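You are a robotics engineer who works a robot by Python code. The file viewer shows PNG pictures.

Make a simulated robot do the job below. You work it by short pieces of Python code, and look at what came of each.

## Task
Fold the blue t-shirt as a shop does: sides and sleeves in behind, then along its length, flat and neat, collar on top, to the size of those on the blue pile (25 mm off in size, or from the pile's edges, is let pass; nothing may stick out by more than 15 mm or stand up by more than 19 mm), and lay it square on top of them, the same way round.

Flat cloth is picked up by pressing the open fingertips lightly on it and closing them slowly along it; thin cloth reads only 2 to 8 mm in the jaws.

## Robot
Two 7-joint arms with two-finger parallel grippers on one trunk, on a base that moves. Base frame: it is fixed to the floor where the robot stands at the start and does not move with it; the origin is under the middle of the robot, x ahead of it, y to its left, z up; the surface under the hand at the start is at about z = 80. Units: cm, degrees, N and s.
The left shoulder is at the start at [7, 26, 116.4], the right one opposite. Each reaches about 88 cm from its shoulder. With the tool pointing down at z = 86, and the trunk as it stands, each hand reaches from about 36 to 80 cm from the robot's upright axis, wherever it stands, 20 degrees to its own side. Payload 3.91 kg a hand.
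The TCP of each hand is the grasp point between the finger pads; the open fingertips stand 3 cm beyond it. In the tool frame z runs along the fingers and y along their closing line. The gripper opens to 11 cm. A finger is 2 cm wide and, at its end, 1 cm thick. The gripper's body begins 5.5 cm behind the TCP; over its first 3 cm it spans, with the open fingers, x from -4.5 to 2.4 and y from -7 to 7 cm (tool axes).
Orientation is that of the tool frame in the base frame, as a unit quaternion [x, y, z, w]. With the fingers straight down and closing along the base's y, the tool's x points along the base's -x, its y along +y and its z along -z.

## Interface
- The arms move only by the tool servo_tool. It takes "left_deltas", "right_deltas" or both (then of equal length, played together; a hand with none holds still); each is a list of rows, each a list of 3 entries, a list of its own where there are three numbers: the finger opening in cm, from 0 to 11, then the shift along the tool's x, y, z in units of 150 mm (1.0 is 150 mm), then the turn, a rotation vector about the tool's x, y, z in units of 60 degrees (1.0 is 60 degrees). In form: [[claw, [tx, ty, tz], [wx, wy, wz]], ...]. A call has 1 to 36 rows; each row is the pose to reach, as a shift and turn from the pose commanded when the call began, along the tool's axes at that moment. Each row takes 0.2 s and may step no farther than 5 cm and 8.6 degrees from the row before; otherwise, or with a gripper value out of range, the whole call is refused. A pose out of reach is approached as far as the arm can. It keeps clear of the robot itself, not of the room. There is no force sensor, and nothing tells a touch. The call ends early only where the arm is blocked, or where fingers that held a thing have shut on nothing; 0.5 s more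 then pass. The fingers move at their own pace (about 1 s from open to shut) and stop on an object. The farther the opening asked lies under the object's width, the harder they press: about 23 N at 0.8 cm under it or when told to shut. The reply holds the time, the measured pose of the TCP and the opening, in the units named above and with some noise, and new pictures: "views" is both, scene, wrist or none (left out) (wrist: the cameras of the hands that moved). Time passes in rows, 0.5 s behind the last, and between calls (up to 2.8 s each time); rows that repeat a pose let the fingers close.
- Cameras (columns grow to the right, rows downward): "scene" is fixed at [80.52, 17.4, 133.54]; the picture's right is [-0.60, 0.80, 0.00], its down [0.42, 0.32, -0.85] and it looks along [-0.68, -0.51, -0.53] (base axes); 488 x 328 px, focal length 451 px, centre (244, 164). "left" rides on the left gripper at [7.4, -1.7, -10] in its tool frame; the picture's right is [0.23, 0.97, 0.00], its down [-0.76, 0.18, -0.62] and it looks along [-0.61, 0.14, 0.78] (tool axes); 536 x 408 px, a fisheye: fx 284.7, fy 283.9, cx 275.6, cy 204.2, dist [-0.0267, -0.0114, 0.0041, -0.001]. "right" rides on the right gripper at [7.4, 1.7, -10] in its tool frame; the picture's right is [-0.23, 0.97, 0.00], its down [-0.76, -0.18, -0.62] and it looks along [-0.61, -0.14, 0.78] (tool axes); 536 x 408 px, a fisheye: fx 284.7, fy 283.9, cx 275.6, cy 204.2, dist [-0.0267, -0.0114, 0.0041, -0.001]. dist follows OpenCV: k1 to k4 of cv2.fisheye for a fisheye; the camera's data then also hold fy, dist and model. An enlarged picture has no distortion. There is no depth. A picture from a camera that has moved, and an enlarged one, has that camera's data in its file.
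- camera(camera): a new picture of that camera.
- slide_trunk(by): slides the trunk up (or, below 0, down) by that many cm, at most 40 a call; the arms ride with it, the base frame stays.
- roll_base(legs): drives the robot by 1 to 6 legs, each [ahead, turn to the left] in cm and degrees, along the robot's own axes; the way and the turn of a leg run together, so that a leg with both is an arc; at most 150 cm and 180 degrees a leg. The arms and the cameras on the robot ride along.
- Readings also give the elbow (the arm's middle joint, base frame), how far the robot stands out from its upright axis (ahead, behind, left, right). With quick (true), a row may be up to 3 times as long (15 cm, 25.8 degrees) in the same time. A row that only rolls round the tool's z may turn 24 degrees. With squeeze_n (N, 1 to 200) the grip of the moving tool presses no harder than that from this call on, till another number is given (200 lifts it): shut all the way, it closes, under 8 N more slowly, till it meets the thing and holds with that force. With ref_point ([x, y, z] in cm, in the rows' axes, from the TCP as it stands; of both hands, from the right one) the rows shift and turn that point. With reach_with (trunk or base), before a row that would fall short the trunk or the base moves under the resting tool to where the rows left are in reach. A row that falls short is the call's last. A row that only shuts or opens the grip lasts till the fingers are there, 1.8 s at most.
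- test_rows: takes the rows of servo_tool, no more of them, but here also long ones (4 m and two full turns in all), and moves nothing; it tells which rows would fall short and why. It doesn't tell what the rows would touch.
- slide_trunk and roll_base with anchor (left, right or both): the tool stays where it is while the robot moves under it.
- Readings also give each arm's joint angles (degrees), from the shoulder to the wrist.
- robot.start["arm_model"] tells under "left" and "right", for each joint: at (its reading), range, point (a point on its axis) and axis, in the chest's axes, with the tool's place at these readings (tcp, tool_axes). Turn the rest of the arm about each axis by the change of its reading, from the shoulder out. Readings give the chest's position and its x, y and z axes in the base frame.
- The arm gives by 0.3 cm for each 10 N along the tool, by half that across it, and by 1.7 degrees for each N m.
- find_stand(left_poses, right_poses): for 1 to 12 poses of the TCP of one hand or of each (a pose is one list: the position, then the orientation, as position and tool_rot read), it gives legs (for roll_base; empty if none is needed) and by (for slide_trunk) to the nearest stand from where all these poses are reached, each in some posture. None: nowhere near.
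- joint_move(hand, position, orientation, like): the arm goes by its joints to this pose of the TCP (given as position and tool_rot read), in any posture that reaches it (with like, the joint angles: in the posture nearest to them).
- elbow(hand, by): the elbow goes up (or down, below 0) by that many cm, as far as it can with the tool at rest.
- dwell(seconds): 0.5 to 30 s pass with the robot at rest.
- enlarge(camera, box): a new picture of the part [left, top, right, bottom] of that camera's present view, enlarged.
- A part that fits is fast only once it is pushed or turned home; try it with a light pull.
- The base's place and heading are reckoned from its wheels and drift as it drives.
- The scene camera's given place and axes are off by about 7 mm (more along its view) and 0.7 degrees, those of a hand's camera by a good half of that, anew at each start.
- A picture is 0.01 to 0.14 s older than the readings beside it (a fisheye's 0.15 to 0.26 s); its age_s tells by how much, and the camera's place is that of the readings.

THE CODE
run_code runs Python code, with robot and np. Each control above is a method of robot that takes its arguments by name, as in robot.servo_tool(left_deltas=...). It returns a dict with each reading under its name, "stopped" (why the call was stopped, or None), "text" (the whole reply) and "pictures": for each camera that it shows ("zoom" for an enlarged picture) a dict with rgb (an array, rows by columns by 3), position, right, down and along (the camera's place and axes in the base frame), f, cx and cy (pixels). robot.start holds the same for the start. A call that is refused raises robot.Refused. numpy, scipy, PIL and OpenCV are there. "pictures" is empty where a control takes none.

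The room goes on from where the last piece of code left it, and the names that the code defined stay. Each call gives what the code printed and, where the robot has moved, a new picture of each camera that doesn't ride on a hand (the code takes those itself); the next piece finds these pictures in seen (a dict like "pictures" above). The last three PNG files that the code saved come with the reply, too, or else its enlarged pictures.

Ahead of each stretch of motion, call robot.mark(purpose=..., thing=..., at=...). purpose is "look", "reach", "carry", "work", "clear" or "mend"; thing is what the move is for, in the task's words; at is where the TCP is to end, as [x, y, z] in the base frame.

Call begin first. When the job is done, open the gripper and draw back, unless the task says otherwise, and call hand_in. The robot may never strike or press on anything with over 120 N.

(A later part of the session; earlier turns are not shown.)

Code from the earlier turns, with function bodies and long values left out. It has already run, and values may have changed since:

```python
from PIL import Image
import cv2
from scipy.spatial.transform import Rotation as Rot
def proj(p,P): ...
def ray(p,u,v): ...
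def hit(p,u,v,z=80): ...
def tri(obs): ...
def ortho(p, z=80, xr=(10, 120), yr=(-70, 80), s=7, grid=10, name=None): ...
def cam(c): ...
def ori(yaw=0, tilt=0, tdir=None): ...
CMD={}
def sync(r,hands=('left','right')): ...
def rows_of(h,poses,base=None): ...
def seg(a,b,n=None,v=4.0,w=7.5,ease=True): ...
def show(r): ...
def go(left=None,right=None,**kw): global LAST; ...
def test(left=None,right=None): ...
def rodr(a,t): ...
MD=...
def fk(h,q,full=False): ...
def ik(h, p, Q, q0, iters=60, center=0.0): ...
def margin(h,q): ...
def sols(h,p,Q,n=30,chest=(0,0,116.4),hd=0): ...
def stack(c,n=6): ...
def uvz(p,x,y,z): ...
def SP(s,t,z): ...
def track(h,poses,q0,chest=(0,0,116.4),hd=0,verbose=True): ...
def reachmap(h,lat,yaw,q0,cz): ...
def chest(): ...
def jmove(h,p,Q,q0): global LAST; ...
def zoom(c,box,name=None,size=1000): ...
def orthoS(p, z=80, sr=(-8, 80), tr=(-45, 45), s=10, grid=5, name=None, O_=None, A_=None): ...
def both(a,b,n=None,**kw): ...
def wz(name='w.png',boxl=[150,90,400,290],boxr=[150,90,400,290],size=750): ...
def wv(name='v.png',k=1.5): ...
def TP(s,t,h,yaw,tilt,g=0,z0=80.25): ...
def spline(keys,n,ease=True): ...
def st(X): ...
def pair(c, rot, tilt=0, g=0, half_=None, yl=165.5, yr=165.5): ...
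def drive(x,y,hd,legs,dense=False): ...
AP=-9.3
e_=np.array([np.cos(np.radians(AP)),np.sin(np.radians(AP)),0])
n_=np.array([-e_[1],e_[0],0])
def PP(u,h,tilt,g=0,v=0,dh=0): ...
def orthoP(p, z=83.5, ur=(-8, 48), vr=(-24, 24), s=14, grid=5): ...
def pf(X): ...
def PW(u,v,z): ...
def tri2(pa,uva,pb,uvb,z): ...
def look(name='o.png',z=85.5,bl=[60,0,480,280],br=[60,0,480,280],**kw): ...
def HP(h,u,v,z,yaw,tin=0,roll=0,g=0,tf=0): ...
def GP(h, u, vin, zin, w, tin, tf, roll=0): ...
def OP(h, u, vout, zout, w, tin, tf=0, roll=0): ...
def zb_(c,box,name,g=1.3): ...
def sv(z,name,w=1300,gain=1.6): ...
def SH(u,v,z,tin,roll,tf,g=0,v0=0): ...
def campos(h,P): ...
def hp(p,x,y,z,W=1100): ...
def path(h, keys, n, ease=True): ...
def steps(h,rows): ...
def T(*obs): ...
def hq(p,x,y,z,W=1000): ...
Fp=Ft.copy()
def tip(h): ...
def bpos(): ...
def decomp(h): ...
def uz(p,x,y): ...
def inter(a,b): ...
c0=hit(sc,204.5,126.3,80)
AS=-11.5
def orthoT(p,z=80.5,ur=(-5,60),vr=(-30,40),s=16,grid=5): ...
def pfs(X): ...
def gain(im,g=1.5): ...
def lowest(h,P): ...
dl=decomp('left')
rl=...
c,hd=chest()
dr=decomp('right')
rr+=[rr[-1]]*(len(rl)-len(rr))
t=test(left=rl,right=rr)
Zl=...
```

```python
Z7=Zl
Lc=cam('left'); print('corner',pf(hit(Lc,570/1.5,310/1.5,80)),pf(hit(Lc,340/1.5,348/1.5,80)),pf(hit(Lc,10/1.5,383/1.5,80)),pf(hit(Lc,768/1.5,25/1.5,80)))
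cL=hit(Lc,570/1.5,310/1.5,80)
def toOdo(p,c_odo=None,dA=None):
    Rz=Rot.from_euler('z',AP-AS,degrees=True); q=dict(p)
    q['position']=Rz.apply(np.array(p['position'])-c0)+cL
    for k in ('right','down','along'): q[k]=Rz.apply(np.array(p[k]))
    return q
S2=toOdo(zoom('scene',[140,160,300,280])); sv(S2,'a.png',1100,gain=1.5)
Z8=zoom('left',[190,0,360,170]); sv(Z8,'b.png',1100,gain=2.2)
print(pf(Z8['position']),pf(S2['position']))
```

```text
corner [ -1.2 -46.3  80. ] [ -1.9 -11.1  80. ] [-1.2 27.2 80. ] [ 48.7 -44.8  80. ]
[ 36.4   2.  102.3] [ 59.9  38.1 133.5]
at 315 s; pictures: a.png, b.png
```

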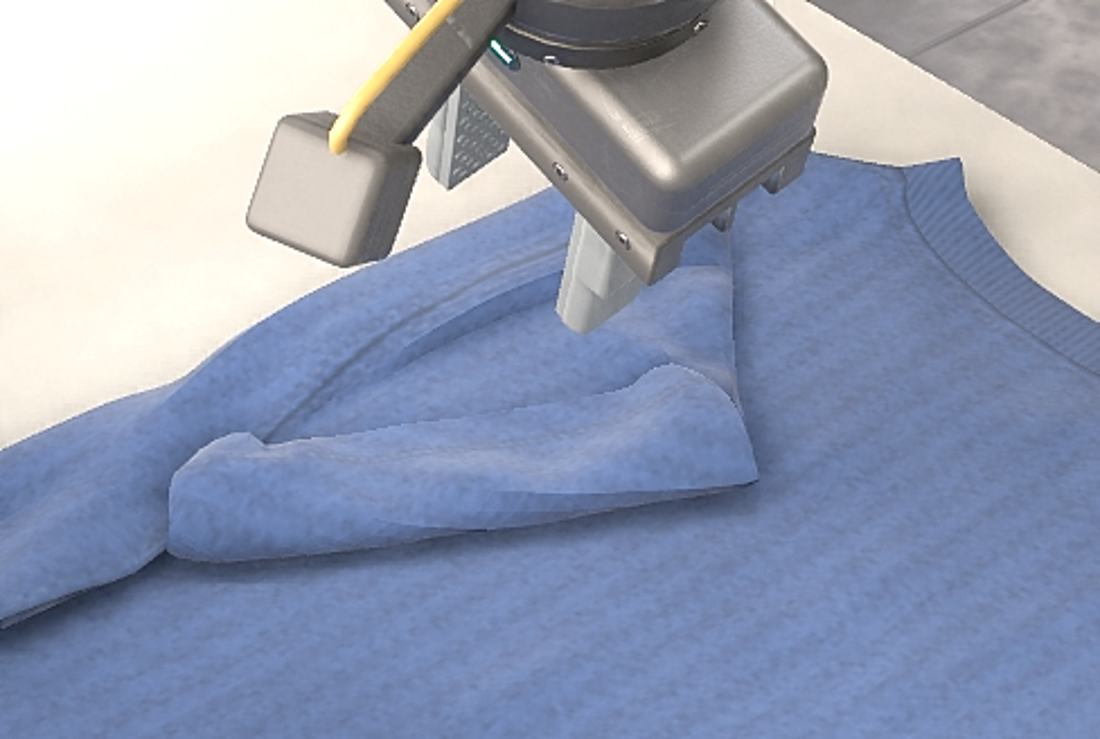

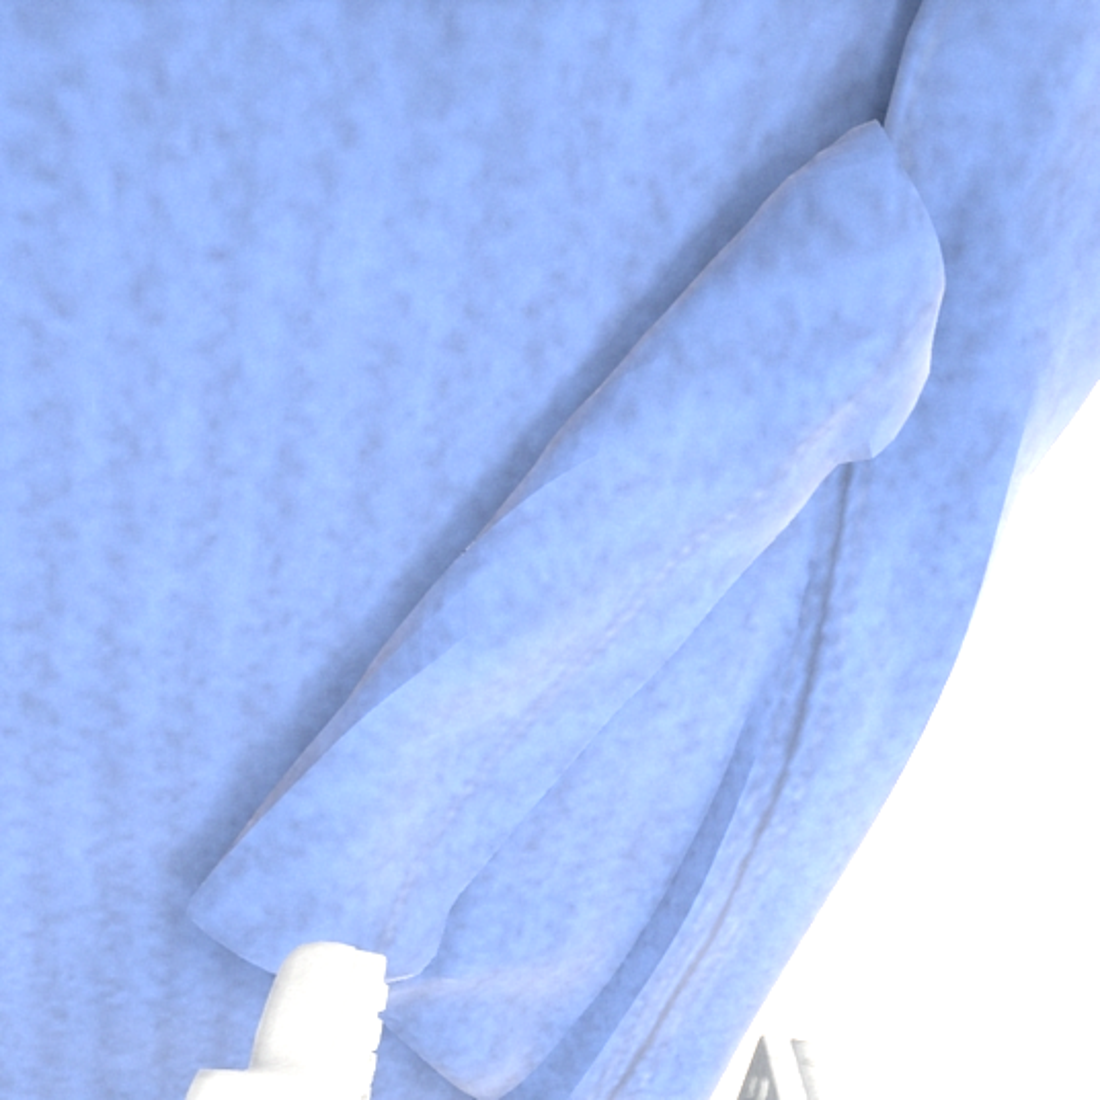

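```python
P=CMD['left']; k=1100/S2['rgb'].shape[1]
for x in (1,-1):
    for y in (-3,-2,2,3):
        X=P[0]+P[1].apply([x,y,3]); print(x,y,pf(X),(proj(S2,X)*k).round())
for nm,s_,l_ in [('near fold corner',(757,482),(187,913)),('far fold corner',(170,548),(878,121)),('far cuff corner',(250,433),(872,457)),('near cuff corner',(672,364),(430,965))]:
    print(nm,T((S2,*s_,1100),(Z8,*l_,1100)))
print('collar tip',T((S2,960,157,1100),(Z7,331,785,1100)))
```

```text
1 -3 [27.7 -2.3 91.6] [586. 369.]
1 -2 [27.8 -3.2 92. ] [558. 339.]
1 2 [28.2 -6.8 93.6] [451. 222.]
1 3 [28.2 -7.7 94. ] [425. 193.]
-1 -3 [25.8 -2.3 92. ] [648. 321.]
-1 -2 [25.8 -3.2 92.4] [621. 292.]
-1 2 [26.2 -6.8 94. ] [514. 177.]
-1 3 [26.3 -7.7 94.4] [488. 149.]
near fold corner (array([20.9, -3.6, 83.1]), array([[0. , 0.1],
       [0. , 0.1]]))
far fold corner (array([ 34.2, -11.3,  83.4]), array([[ 4.8,  2.3],
       [11.8, -3.9]]))
far cuff corner (array([ 30.8, -12.5,  84.7]), array([[ 4.4,  1.8],
       [ 9.4, -3.2]]))
near cuff corner (array([19.8, -8.4, 83.6]), array([[-1.2,  2.4],
       [ 0.6,  4.2]]))
collar tip (array([  5.5, -10.8,  82.8]), array([[0.3, 2.6],
       [1.1, 1.4]]))
at 315 s; pictures: none, as the robot has not moved
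```

```python
from scipy.optimize import least_squares
Sfull=zoom('scene',[130,110,430,328]); sv(Sfull,'a.png',1200,gain=1.5)
Z9=zoom('left',[0,100,300,280]); sv(Z9,'b.png',1200,gain=2.0)
```

```text
at 315 s; pictures: a.png, b.png
```

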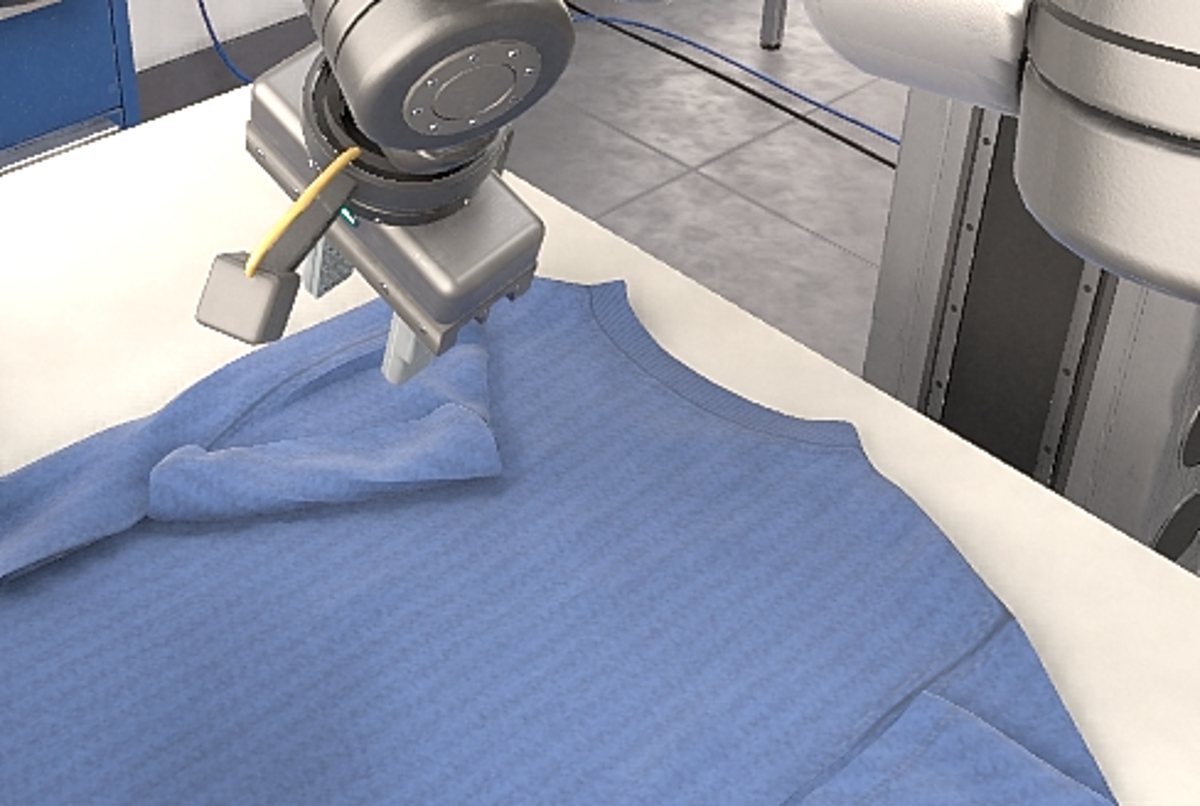

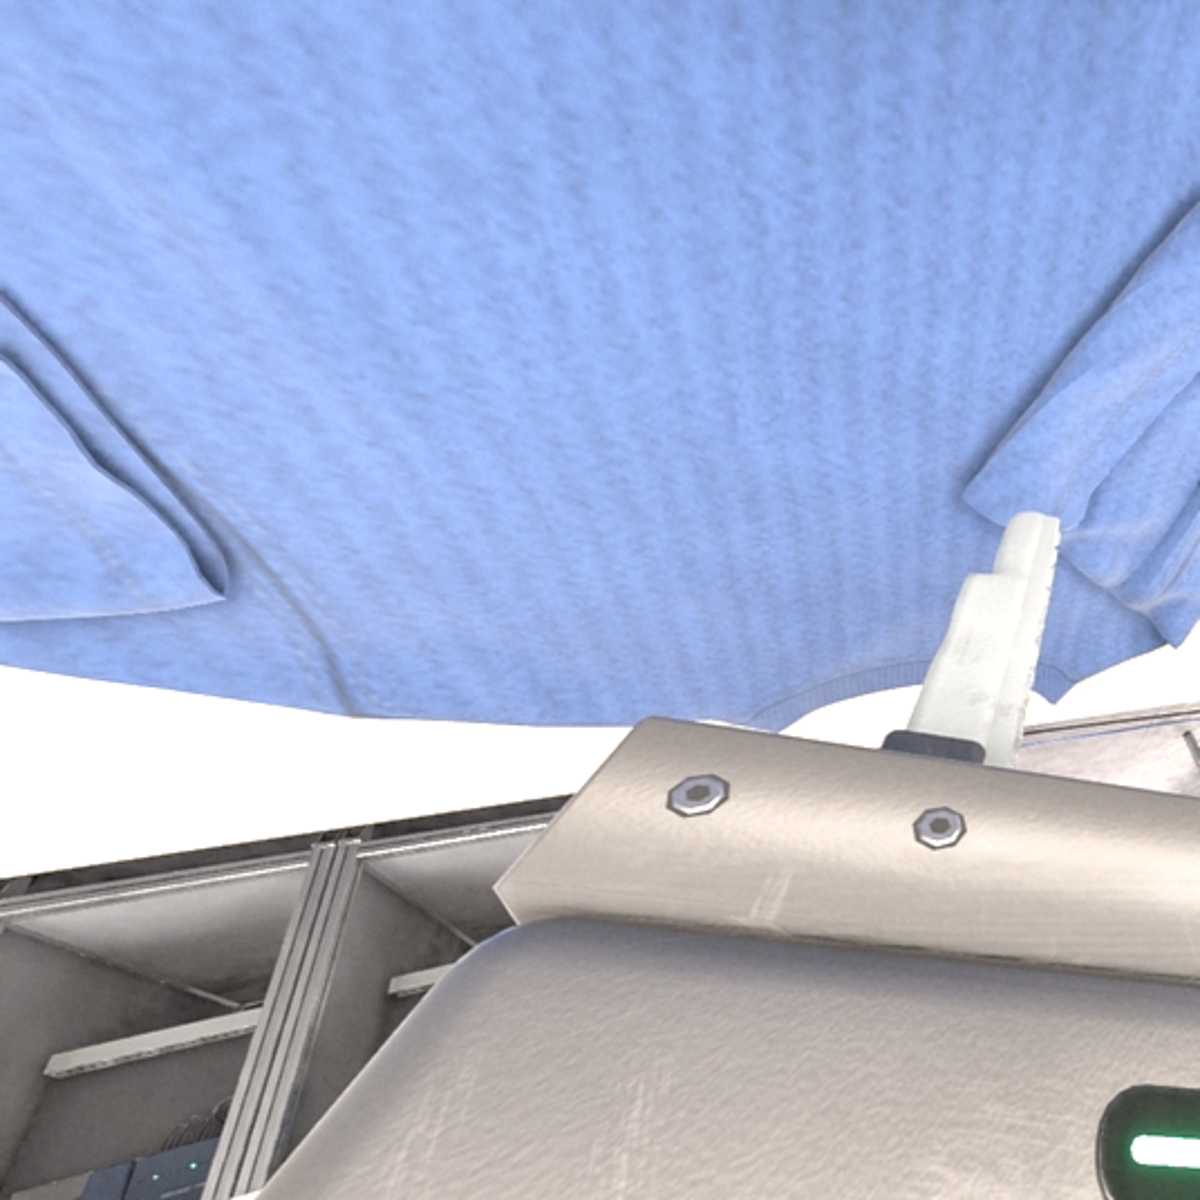

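```python
def hitp(p,x,y,z,W): k=p['rgb'].shape[1]/W; return hit(p,x*k,y*k,z)
Sf=toOdo(Sfull); Sn=toOdo(cam('scene'))
P=CMD['left']
obs=[(S2,1100,P[0]+P[1].apply([1,-3,3]),(585,335),0.15),(S2,1100,P[0]+P[1].apply([1,2,3]),(449,190),0.15),
     (Sf,1200,hitp(Z9,357,715,80.35,1200),(1012,614),0.3),(Sf,1200,hitp(Z7,355,761,80.4,1100),(590,287),0.4),
     (Sn,488,cL,(204.5,126.3),1.0)]
def corr(p,x):
    R_=Rot.from_rotvec(np.radians(x[3:])); q=dict(p); c=PW(20,0,80)
    q['position']=R_.apply(np.array(p['position'])-c)+c+x[:3]
    for k in ('right','down','along'): q[k]=R_.apply(np.array(p[k]))
    return q
def res(x):
    o=[]
    for p,W,X,px,s in obs:
        q=corr(p,x); k=p['rgb'].shape[1]/W; d=ray(q,px[0]*k,px[1]*k); w=X-q['position']; o+=list((w-d*(w@d))/s)
    return np.r_[o,x[:3]/1.5,x[3:]/1.0]
sol=least_squares(res,np.zeros(6)); XS=sol.x; print(XS.round(2),res(XS).round(1))
def SC(box=None): return corr(toOdo(zoom('scene',box) if box else cam('scene')),XS)
S2c=corr(S2,XS); Sfc=corr(Sf,XS)
for nm,s_,l_ in [('near fold corner',(757,482),(187,913)),('far fold corner',(170,530),(878,121)),('far cuff corner',(250,433),(872,457)),('near cuff corner',(672,364),(430,965))]:
    print(nm,T((S2c,*s_,1100),(Z8,*l_,1100)))
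print('collar tip',T((S2c,960,157,1100),(Z7,331,785,1100)))
print('left cuff corner',T((Sfc,925,690,1200),(Z9,228,597,1200)))
Image.fromarray(gain(orthoP(SC(),z=80.5,ur=(-5,60),vr=(-30,40),s=16),1.2)).save('o.png')
```

```text
[ 2.22  2.56  1.78  0.92  1.06 -0.19] [ 0.7 -1.   0.2 -0.2  0.5 -0.3 -0.6  1.4  0.3 -0.2  0.1  0.2  0.3 -0.4  0.1  1.5  1.7  1.2  0.9  1.1 -0.2]
near fold corner (array([19. , -4.3, 80.6]), array([[ 1.6, -2.1],
       [-0.3, -4.5]]))
far fold corner (array([ 33.8, -12.6,  81.4]), array([[ 2.3,  1.3],
       [ 5.7, -1.6]]))
far cuff corner (array([ 29.4, -15.5,  80.6]), array([[ 0.6,  0.4],
       [ 1.2, -0.3]]))
near cuff corner (array([17.6, -9.8, 80.7]), array([[ 0.3, -0.4],
       [-0.1, -0.8]]))
collar tip (array([  2.7, -11.8,  80.8]), array([[0. , 0.1],
       [0. , 0. ]]))
left cuff corner (array([14.8, 17.4, 80.7]), array([[ 0.6, -1. ],
       [-0.8, -1.9]]))
at 315 s; pictures: o.png
```

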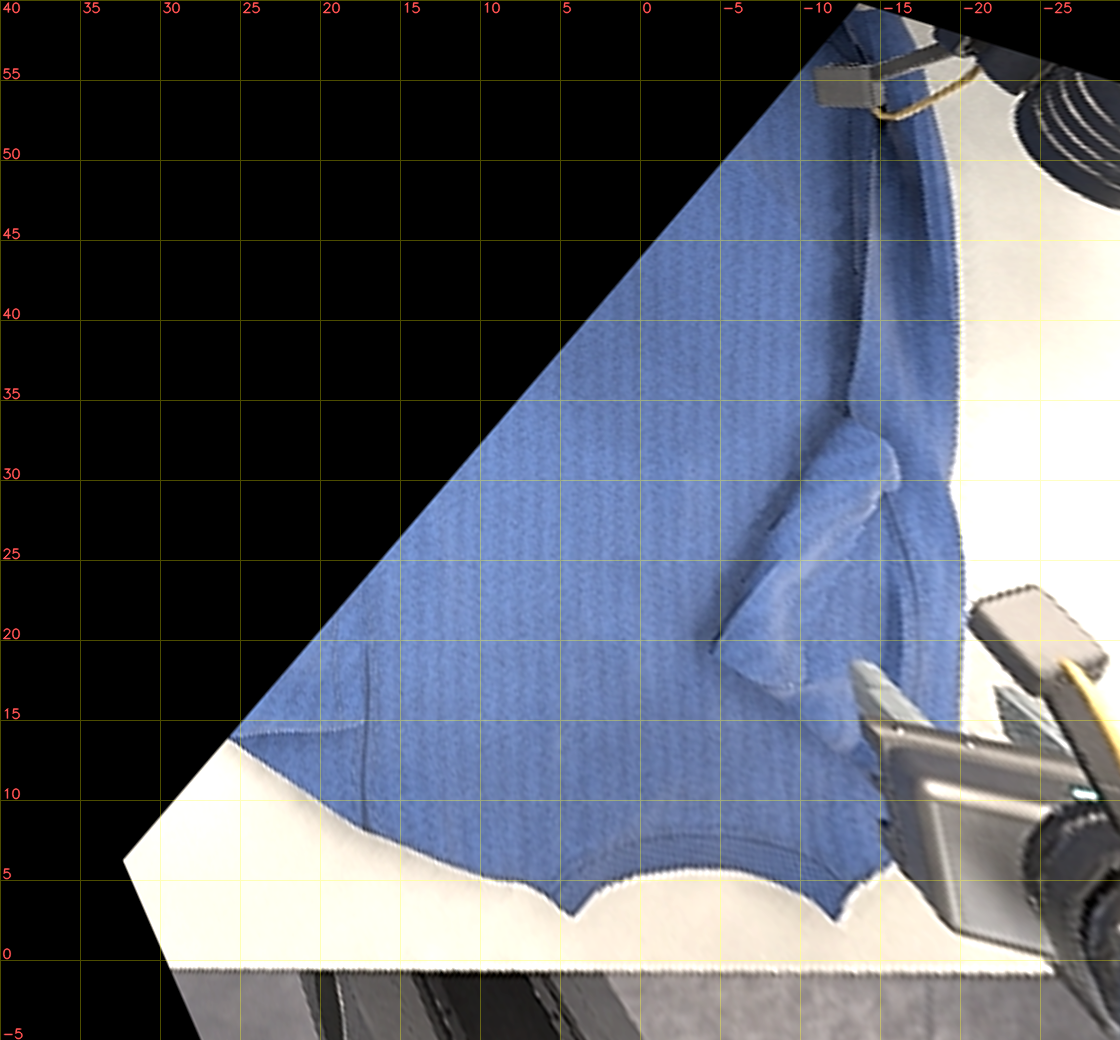

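```python
dl=decomp('left')
rl=path('left',[dl+(4,),(23.6,-9.6,86,8,30,-8,3.6)],7)
print(campos('left',rl[-1]),steps('left',rl))
t=test(left=rl)
if 'every row is in reach' in t['text']:
    r=go(left=rl)
    Z10=zoom('left',[150,0,420,270]); sv(Z10,'b.png',1100,gain=2.0)
    S3=SC([140,160,300,280]); sv(S3,'a.png',1100,gain=1.5)
```

```text
(array([ 32.6, -10. ,  98. ]), array([-0.7 ,  0.07, -0.71])) (np.float64(1.53), np.float64(5.85))
every row is in reach
t 317.5 stopped None
  left [37.67, -21.65, 89.03] [0.939, -0.331, -0.055, 0.082] g 3.73 J [99.5, -8.1, -108.5, 105.5, -57.7, 7.5, -3.2] el [50.3, 1.9, 123.5]
  right [82.35, -26.52, 84.37] [0.024, 0.907, 0.079, 0.412] g 0.31 J [74.3, 1.8, -93.8, 38.6, -25.3, -15.9, 107.6] el [41.5, -39.0, 108.0]
  base [3.3, -6.25, -11.9] chest [3.89, -6.56, 118.4]
at 318 s; pictures: scene, b.png, a.png
```

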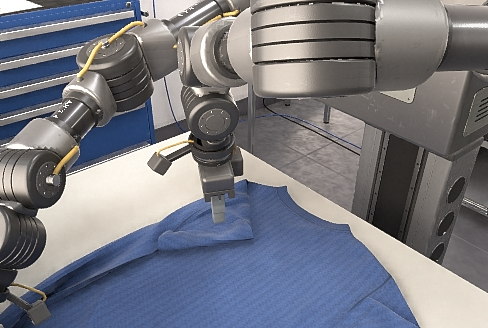

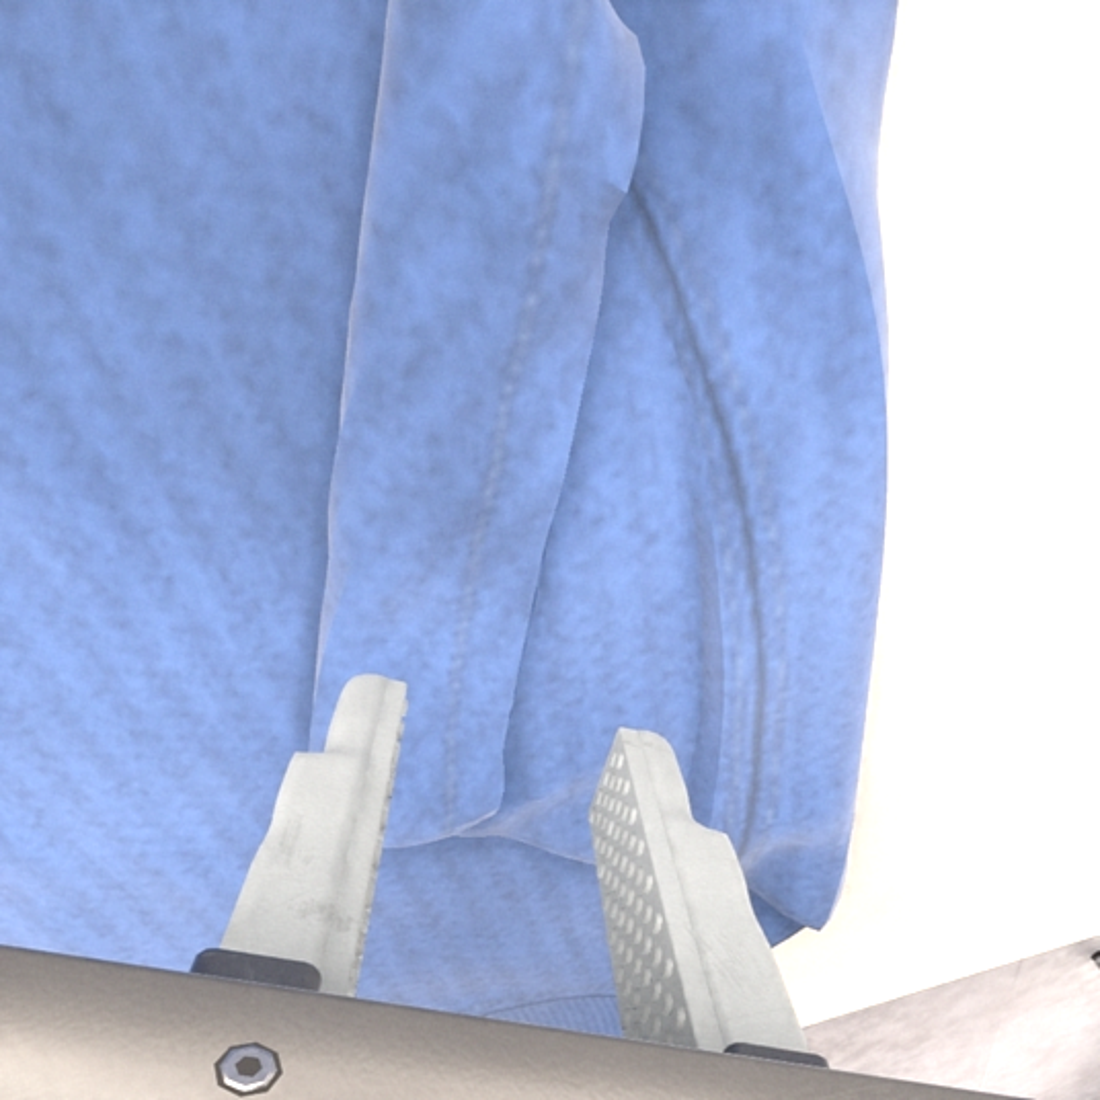

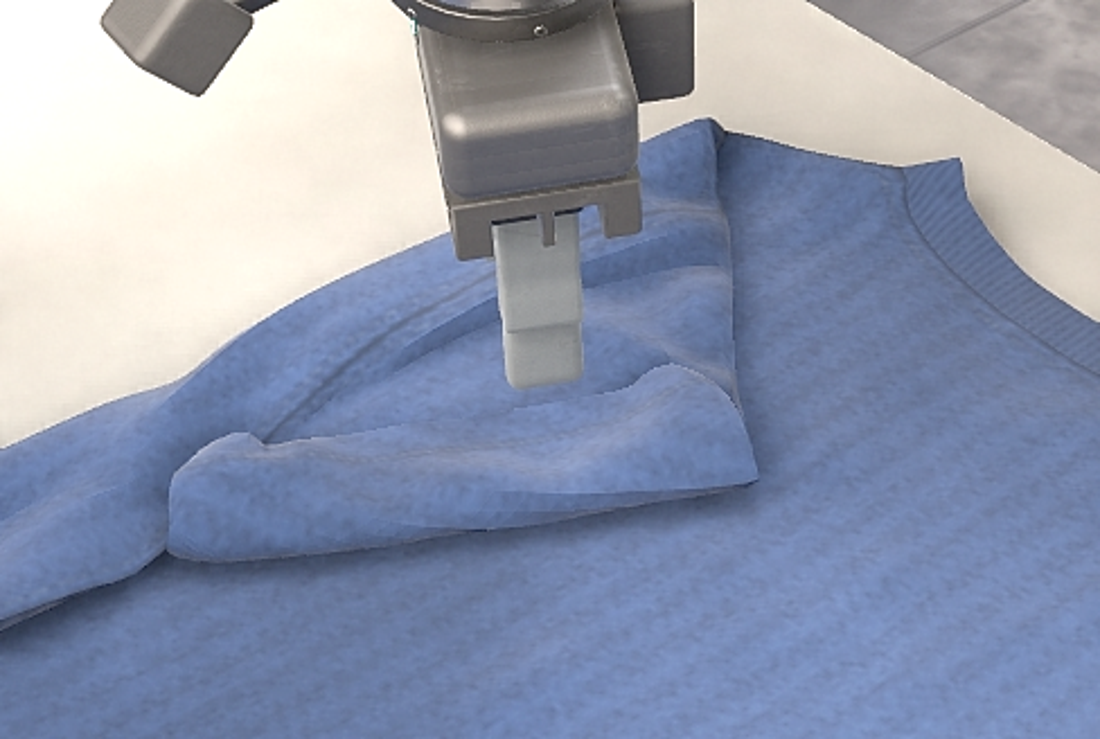

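```python
from scipy.ndimage import gaussian_filter
def rawortho(p,z,ur,vr,s):
    us=ur[1]-(np.arange(int((ur[1]-ur[0])*s))+.5)/s; vs=vr[1]-(np.arange(int((vr[1]-vr[0])*s))+.5)/s
    U,V=np.meshgrid(us,vs,indexing='ij'); P=Fp+U[...,None]*e_+V[...,None]*n_+np.array([0,0,z])
    uv=proj(p,P).astype(np.float32); g=p['rgb'].astype(np.float32).mean(2)
    return cv2.remap(g,uv[...,0],uv[...,1],cv2.INTER_AREA if 0 else cv2.INTER_LINEAR,borderValue=np.nan)
def sweep(pa,pb,ur,vr,zs,s=20,win=10,name='h.png',zr=None):
    C=[]
    for z in zs:
        A_=rawortho(pa,z,ur,vr,s);B_=rawortho(pb,z,ur,vr,s); bad=np.isnan(A_)|np.isnan(B_)
        f=lambda I:(lambda J:gaussian_filter(J,1.2)-gaussian_filter(J,7))(np.log(np.nan_to_num(I,nan=80)+5))
        a_,b_=np.clip(f(A_),-.03,.03),np.clip(f(B_),-.03,.03)
        c=gaussian_filter(a_*b_,win)/np.sqrt(gaussian_filter(a_*a_,win)*gaussian_filter(b_*b_,win)+1e-12); c[bad]=-1; C.append(c)
    C=np.array(C); H=np.array(zs)[C.argmax(0)]; Q=C.max(0)
    zr=zr or (zs[0],zs[-1])
    col=cv2.applyColorMap(np.clip((H-zr[0])/(zr[1]-zr[0])*255,0,255).astype(np.uint8),cv2.COLORMAP_TURBO)[...,::-1].copy(); col[Q<0.3]=40
    for u in np.arange(np.ceil(ur[0])+1,ur[1],2):
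        for v in np.arange(np.ceil(vr[0])+1,vr[1],2):
            r_,c_=int((ur[1]-u)*s),int((vr[1]-v)*s)
            if Q[r_,c_]>0.3: cv2.putText(col,'%.1f'%(H[r_,c_]-80),(c_-12,r_+4),0,.38,(255,255,255),1,cv2.LINE_AA)
    ref=gain(orthoP(pb,z=float(np.median(H[Q>0.3])) if (Q>0.3).any() else zs[0],ur=ur,vr=vr,s=s,grid=2),1.7)
    Image.fromarray(np.hstack([col,ref])).save(name); return H,Q
H,Q=sweep(Z8,Z10,(12,36),(-22,0),np.arange(79.5,84.6,0.1),s=30,win=12,zr=(80,84))
print(T((Z8,872,457,1100),(Z10,627,192,1100)),T((Z8,430,965,1100),(Z10,500,812,1100)))
```

```text
(array([ 29.9, -14.2,  82.2]), array([[ 0.8, -1.2],
       [-0.1,  1.6]])) (array([19. , -8.9, 82.5]), array([[ 0. ,  2.5],
       [-0.6, -1.9]]))
at 318 s; pictures: h.png
```

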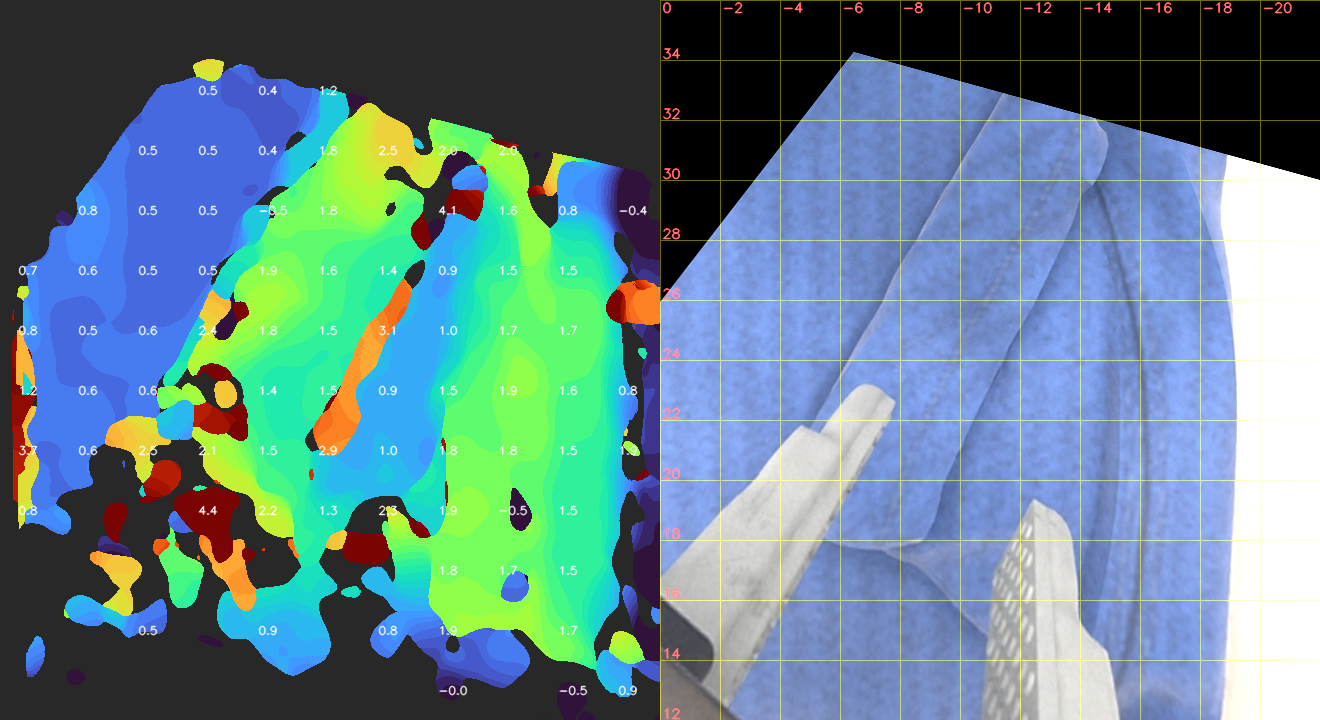

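```python
dl=decomp('left')
rl=path('left',[dl+(3.6,),(22.6,-9.7,83,0,30,-2,3.2),(22.35,-9.75,81.15,-4,30,0,3.1)],5)
rl+=path('left',[(22.35,-9.75,81.15,-4,30,0,3.1),(23.0,-8.6,81.15,-4,30,0,0.3)],4,ease=False)
rl+=[(rl[-1][0],rl[-1][1],0)]
t=test(left=rl)
if 'every row is in reach' in t['text']:
    r=go(left=rl)
    print('lag',np.array(r['left_position'])-rl[-1][0])
    if r['left_grip_width']>0.1:
        robot.mark(purpose='work',thing='blue t-shirt (lay the right sleeve flat across the back)',at=list(map(float,PW(26,1,85))))
        r=go(left=path('left',[(23.0,-8.6,81.15,-4,30,0),(24,-6.8,84.5,-2,28,-2)],4))
    Z11=zoom('left',[150,40,420,290]); sv(Z11,'b.png',1000,gain=2.0)
    S3=SC([140,160,300,280]); sv(S3,'a.png',1100,gain=1.5)
```

```text
every row is in reach
t 320.2 stopped None
  left [36.75, -21.18, 84.25] [0.941, -0.337, -0.006, -0.035] g 0.19 J [98.1, -20.1, -115.1, 100.1, -64.7, 4.8, 1.3] el [46.5, -4.8, 121.9]
  right [82.35, -26.53, 84.37] [0.025, 0.907, 0.078, 0.412] g 0.31 J [74.3, 1.8, -93.8, 38.6, -25.3, -15.9, 107.6] el [41.5, -39.0, 108.0]
  base [3.3, -6.25, -11.9] chest [3.89, -6.57, 118.4]
lag [-0.08 -0.08  0.11]
t 321.4 stopped None
  left [38.17, -19.36, 87.58] [0.947, -0.321, -0.019, -0.012] g 0.19 J [101.3, -13.9, -112.4, 105.3, -63.5, 6.8, 2.1] el [48.4, -1.3, 124.6]
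  right [82.36, -26.51, 84.35] [0.024, 0.907, 0.079, 0.412] g 0.31 J [74.1, 1.6, -93.9, 38.1, -25.0, -15.7, 107.4] el [41.5, -38.9, 108.1]
  base [3.3, -6.25, -11.9] chest [3.92, -6.54, 118.64]
at 321 s; pictures: scene, b.png, a.png
```

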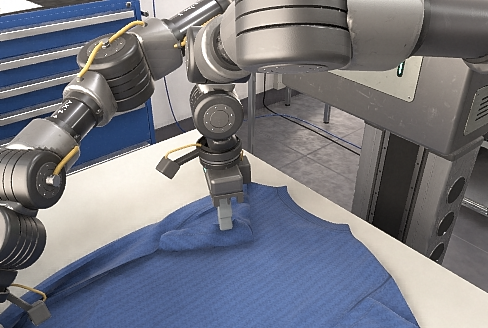

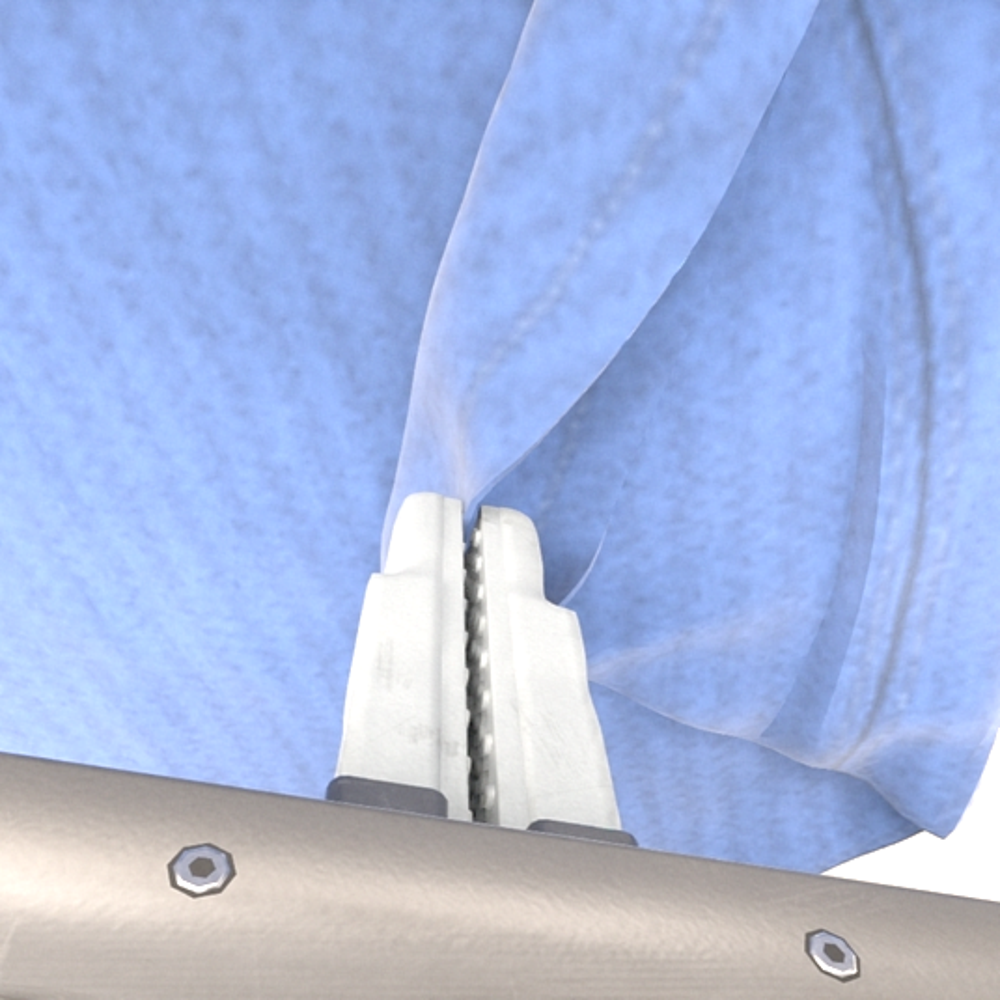

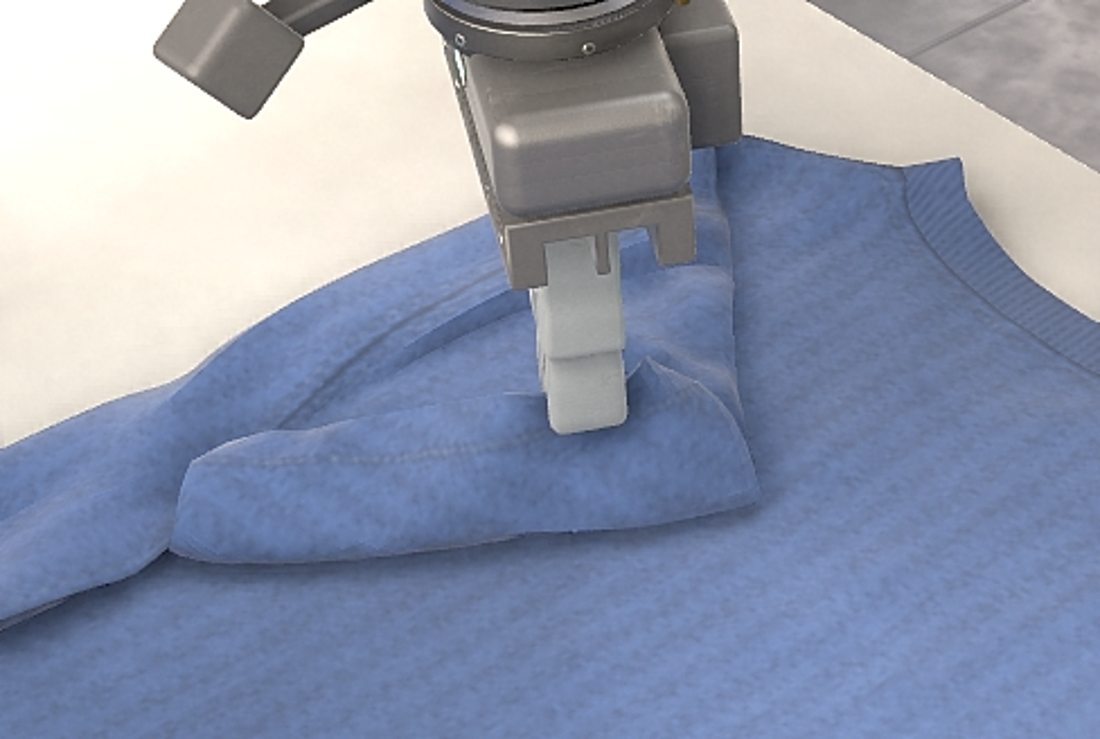

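```python
dl=decomp('left')
rl=path('left',[dl,(25.3,-3.5,85.2,10,24,-4),(25.6,1.2,83.8,24,18,-6)],8)
t=test(left=rl)
if 'every row is in reach' in t['text']:
    r=go(left=rl)
    Z11=zoom('left',[170,0,500,290]); sv(Z11,'b.png',1000,gain=2.0)
    S3=SC([0,150,320,328]); sv(S3,'a.png',1200,gain=1.5)
    Image.fromarray(np.hstack([gain(orthoP(Z11,z=81,ur=(0,60),vr=(-24,12),s=16),1.7),gain(orthoP(S3,z=81,ur=(0,60),vr=(-24,12),s=16),1.3)])).save('o.png')
```

```text
every row is in reach
t 323.6 stopped None
  left [41.39, -10.46, 86.65] [0.952, -0.219, -0.034, 0.212] g 0.19 J [91.4, 20.6, -111.0, 123.9, -46.8, -9.6, -7.2] el [53.9, 20.5, 118.4]
  right [82.35, -26.53, 84.38] [0.025, 0.907, 0.078, 0.412] g 0.31 J [74.1, 1.6, -93.9, 38.1, -25.0, -15.7, 107.4] el [41.5, -38.9, 108.1]
  base [3.3, -6.25, -11.9] chest [3.89, -6.58, 118.64]
at 324 s; pictures: scene, b.png, a.png, o.png
```

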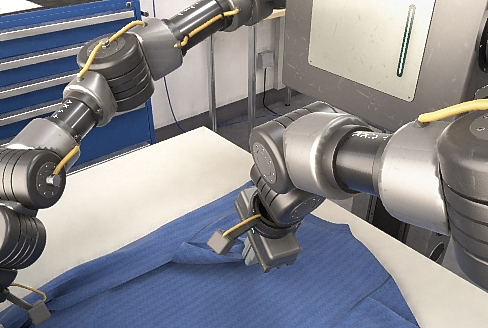

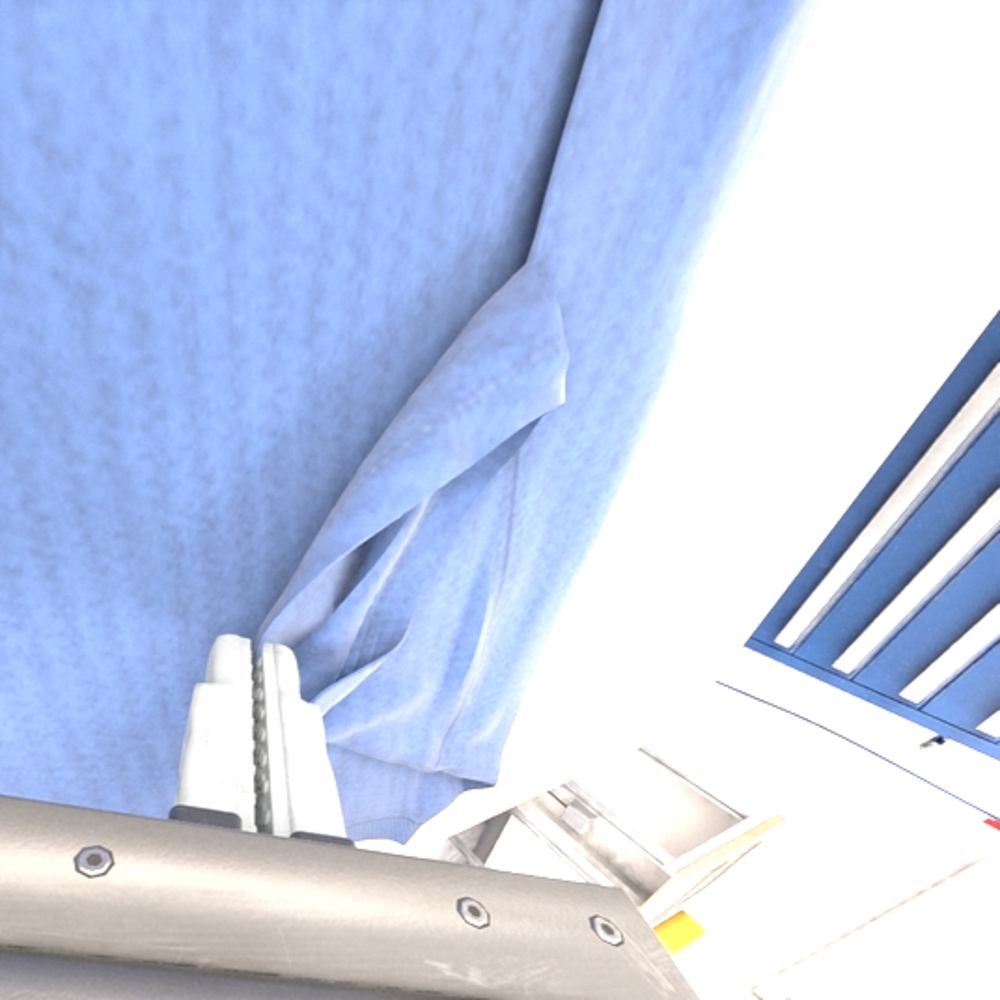

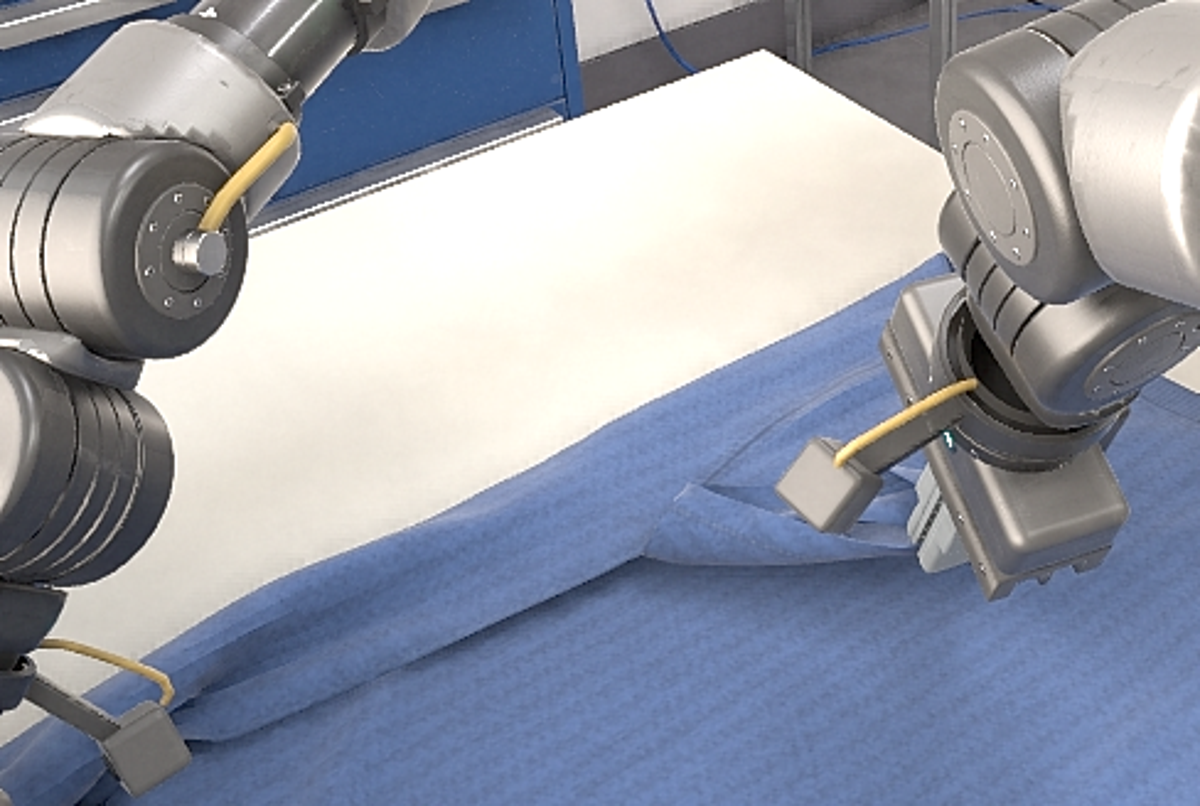

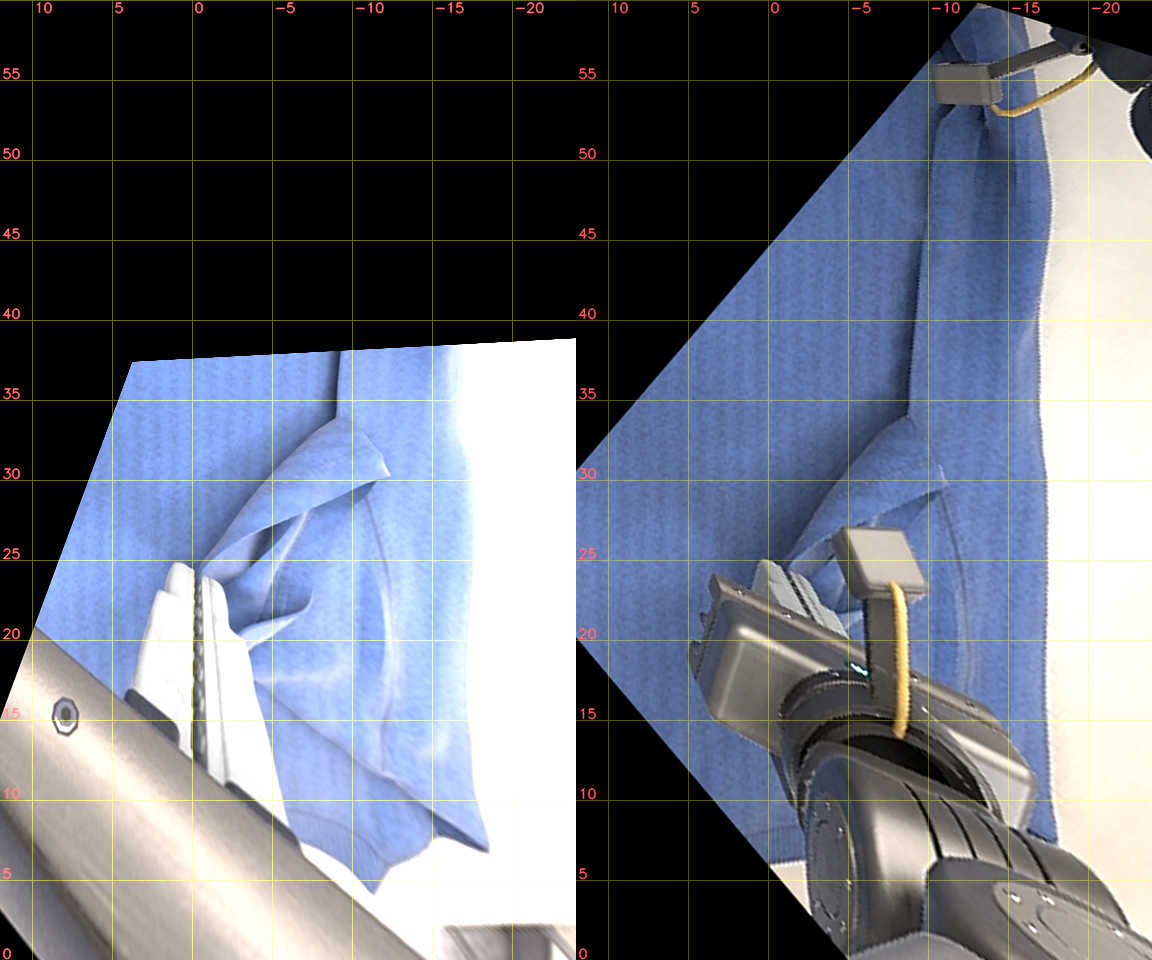

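```python
dl=decomp('left')
rl=path('left',[dl+(0,),(25.6,2.2,82.0,22,18,-6,0)],2,ease=False)
rl+=path('left',[(25.6,2.2,82.0,22,18,-6,0),(25.6,2.8,82.0,20,18,-6,1.5),(25.6,3.2,82.3,18,18,-6,3)],2,ease=False)
rl+=path('left',[(25.6,3.2,82.3,18,18,-6,3),(26,2.5,86,15,20,-5,3.5),(29,-6,88,8,30,0,3.5)],6)
t=test(left=rl)
if 'every row is in reach' in t['text']:
    r=go(left=rl)
    Z12=zoom('left',[120,0,440,280]); sv(Z12,'b.png',1100,gain=2.0)
    S3=SC([120,170,300,300]); sv(S3,'a.png',1100,gain=1.5)
    H,Q=sweep(Z11,Z12,(12,38),(-20,6),np.arange(79.5,85.6,0.1),s=26,win=10,zr=(80,84))
```

```text
every row is in reach
t 326.3 stopped None
  left [43.2, -18.93, 91.11] [0.94, -0.334, 0.012, 0.069] g 3.53 J [104.1, -3.0, -110.3, 108.3, -58.3, 3.9, -6.4] el [51.0, 5.2, 126.7]
  right [82.34, -26.53, 84.41] [0.025, 0.907, 0.078, 0.412] g 0.31 J [74.3, 1.8, -93.9, 38.5, -25.2, -15.9, 107.5] el [41.5, -39.0, 108.0]
  base [3.3, -6.25, -11.9] chest [3.9, -6.56, 118.52]
at 326 s; pictures: scene, b.png, a.png, h.png
```

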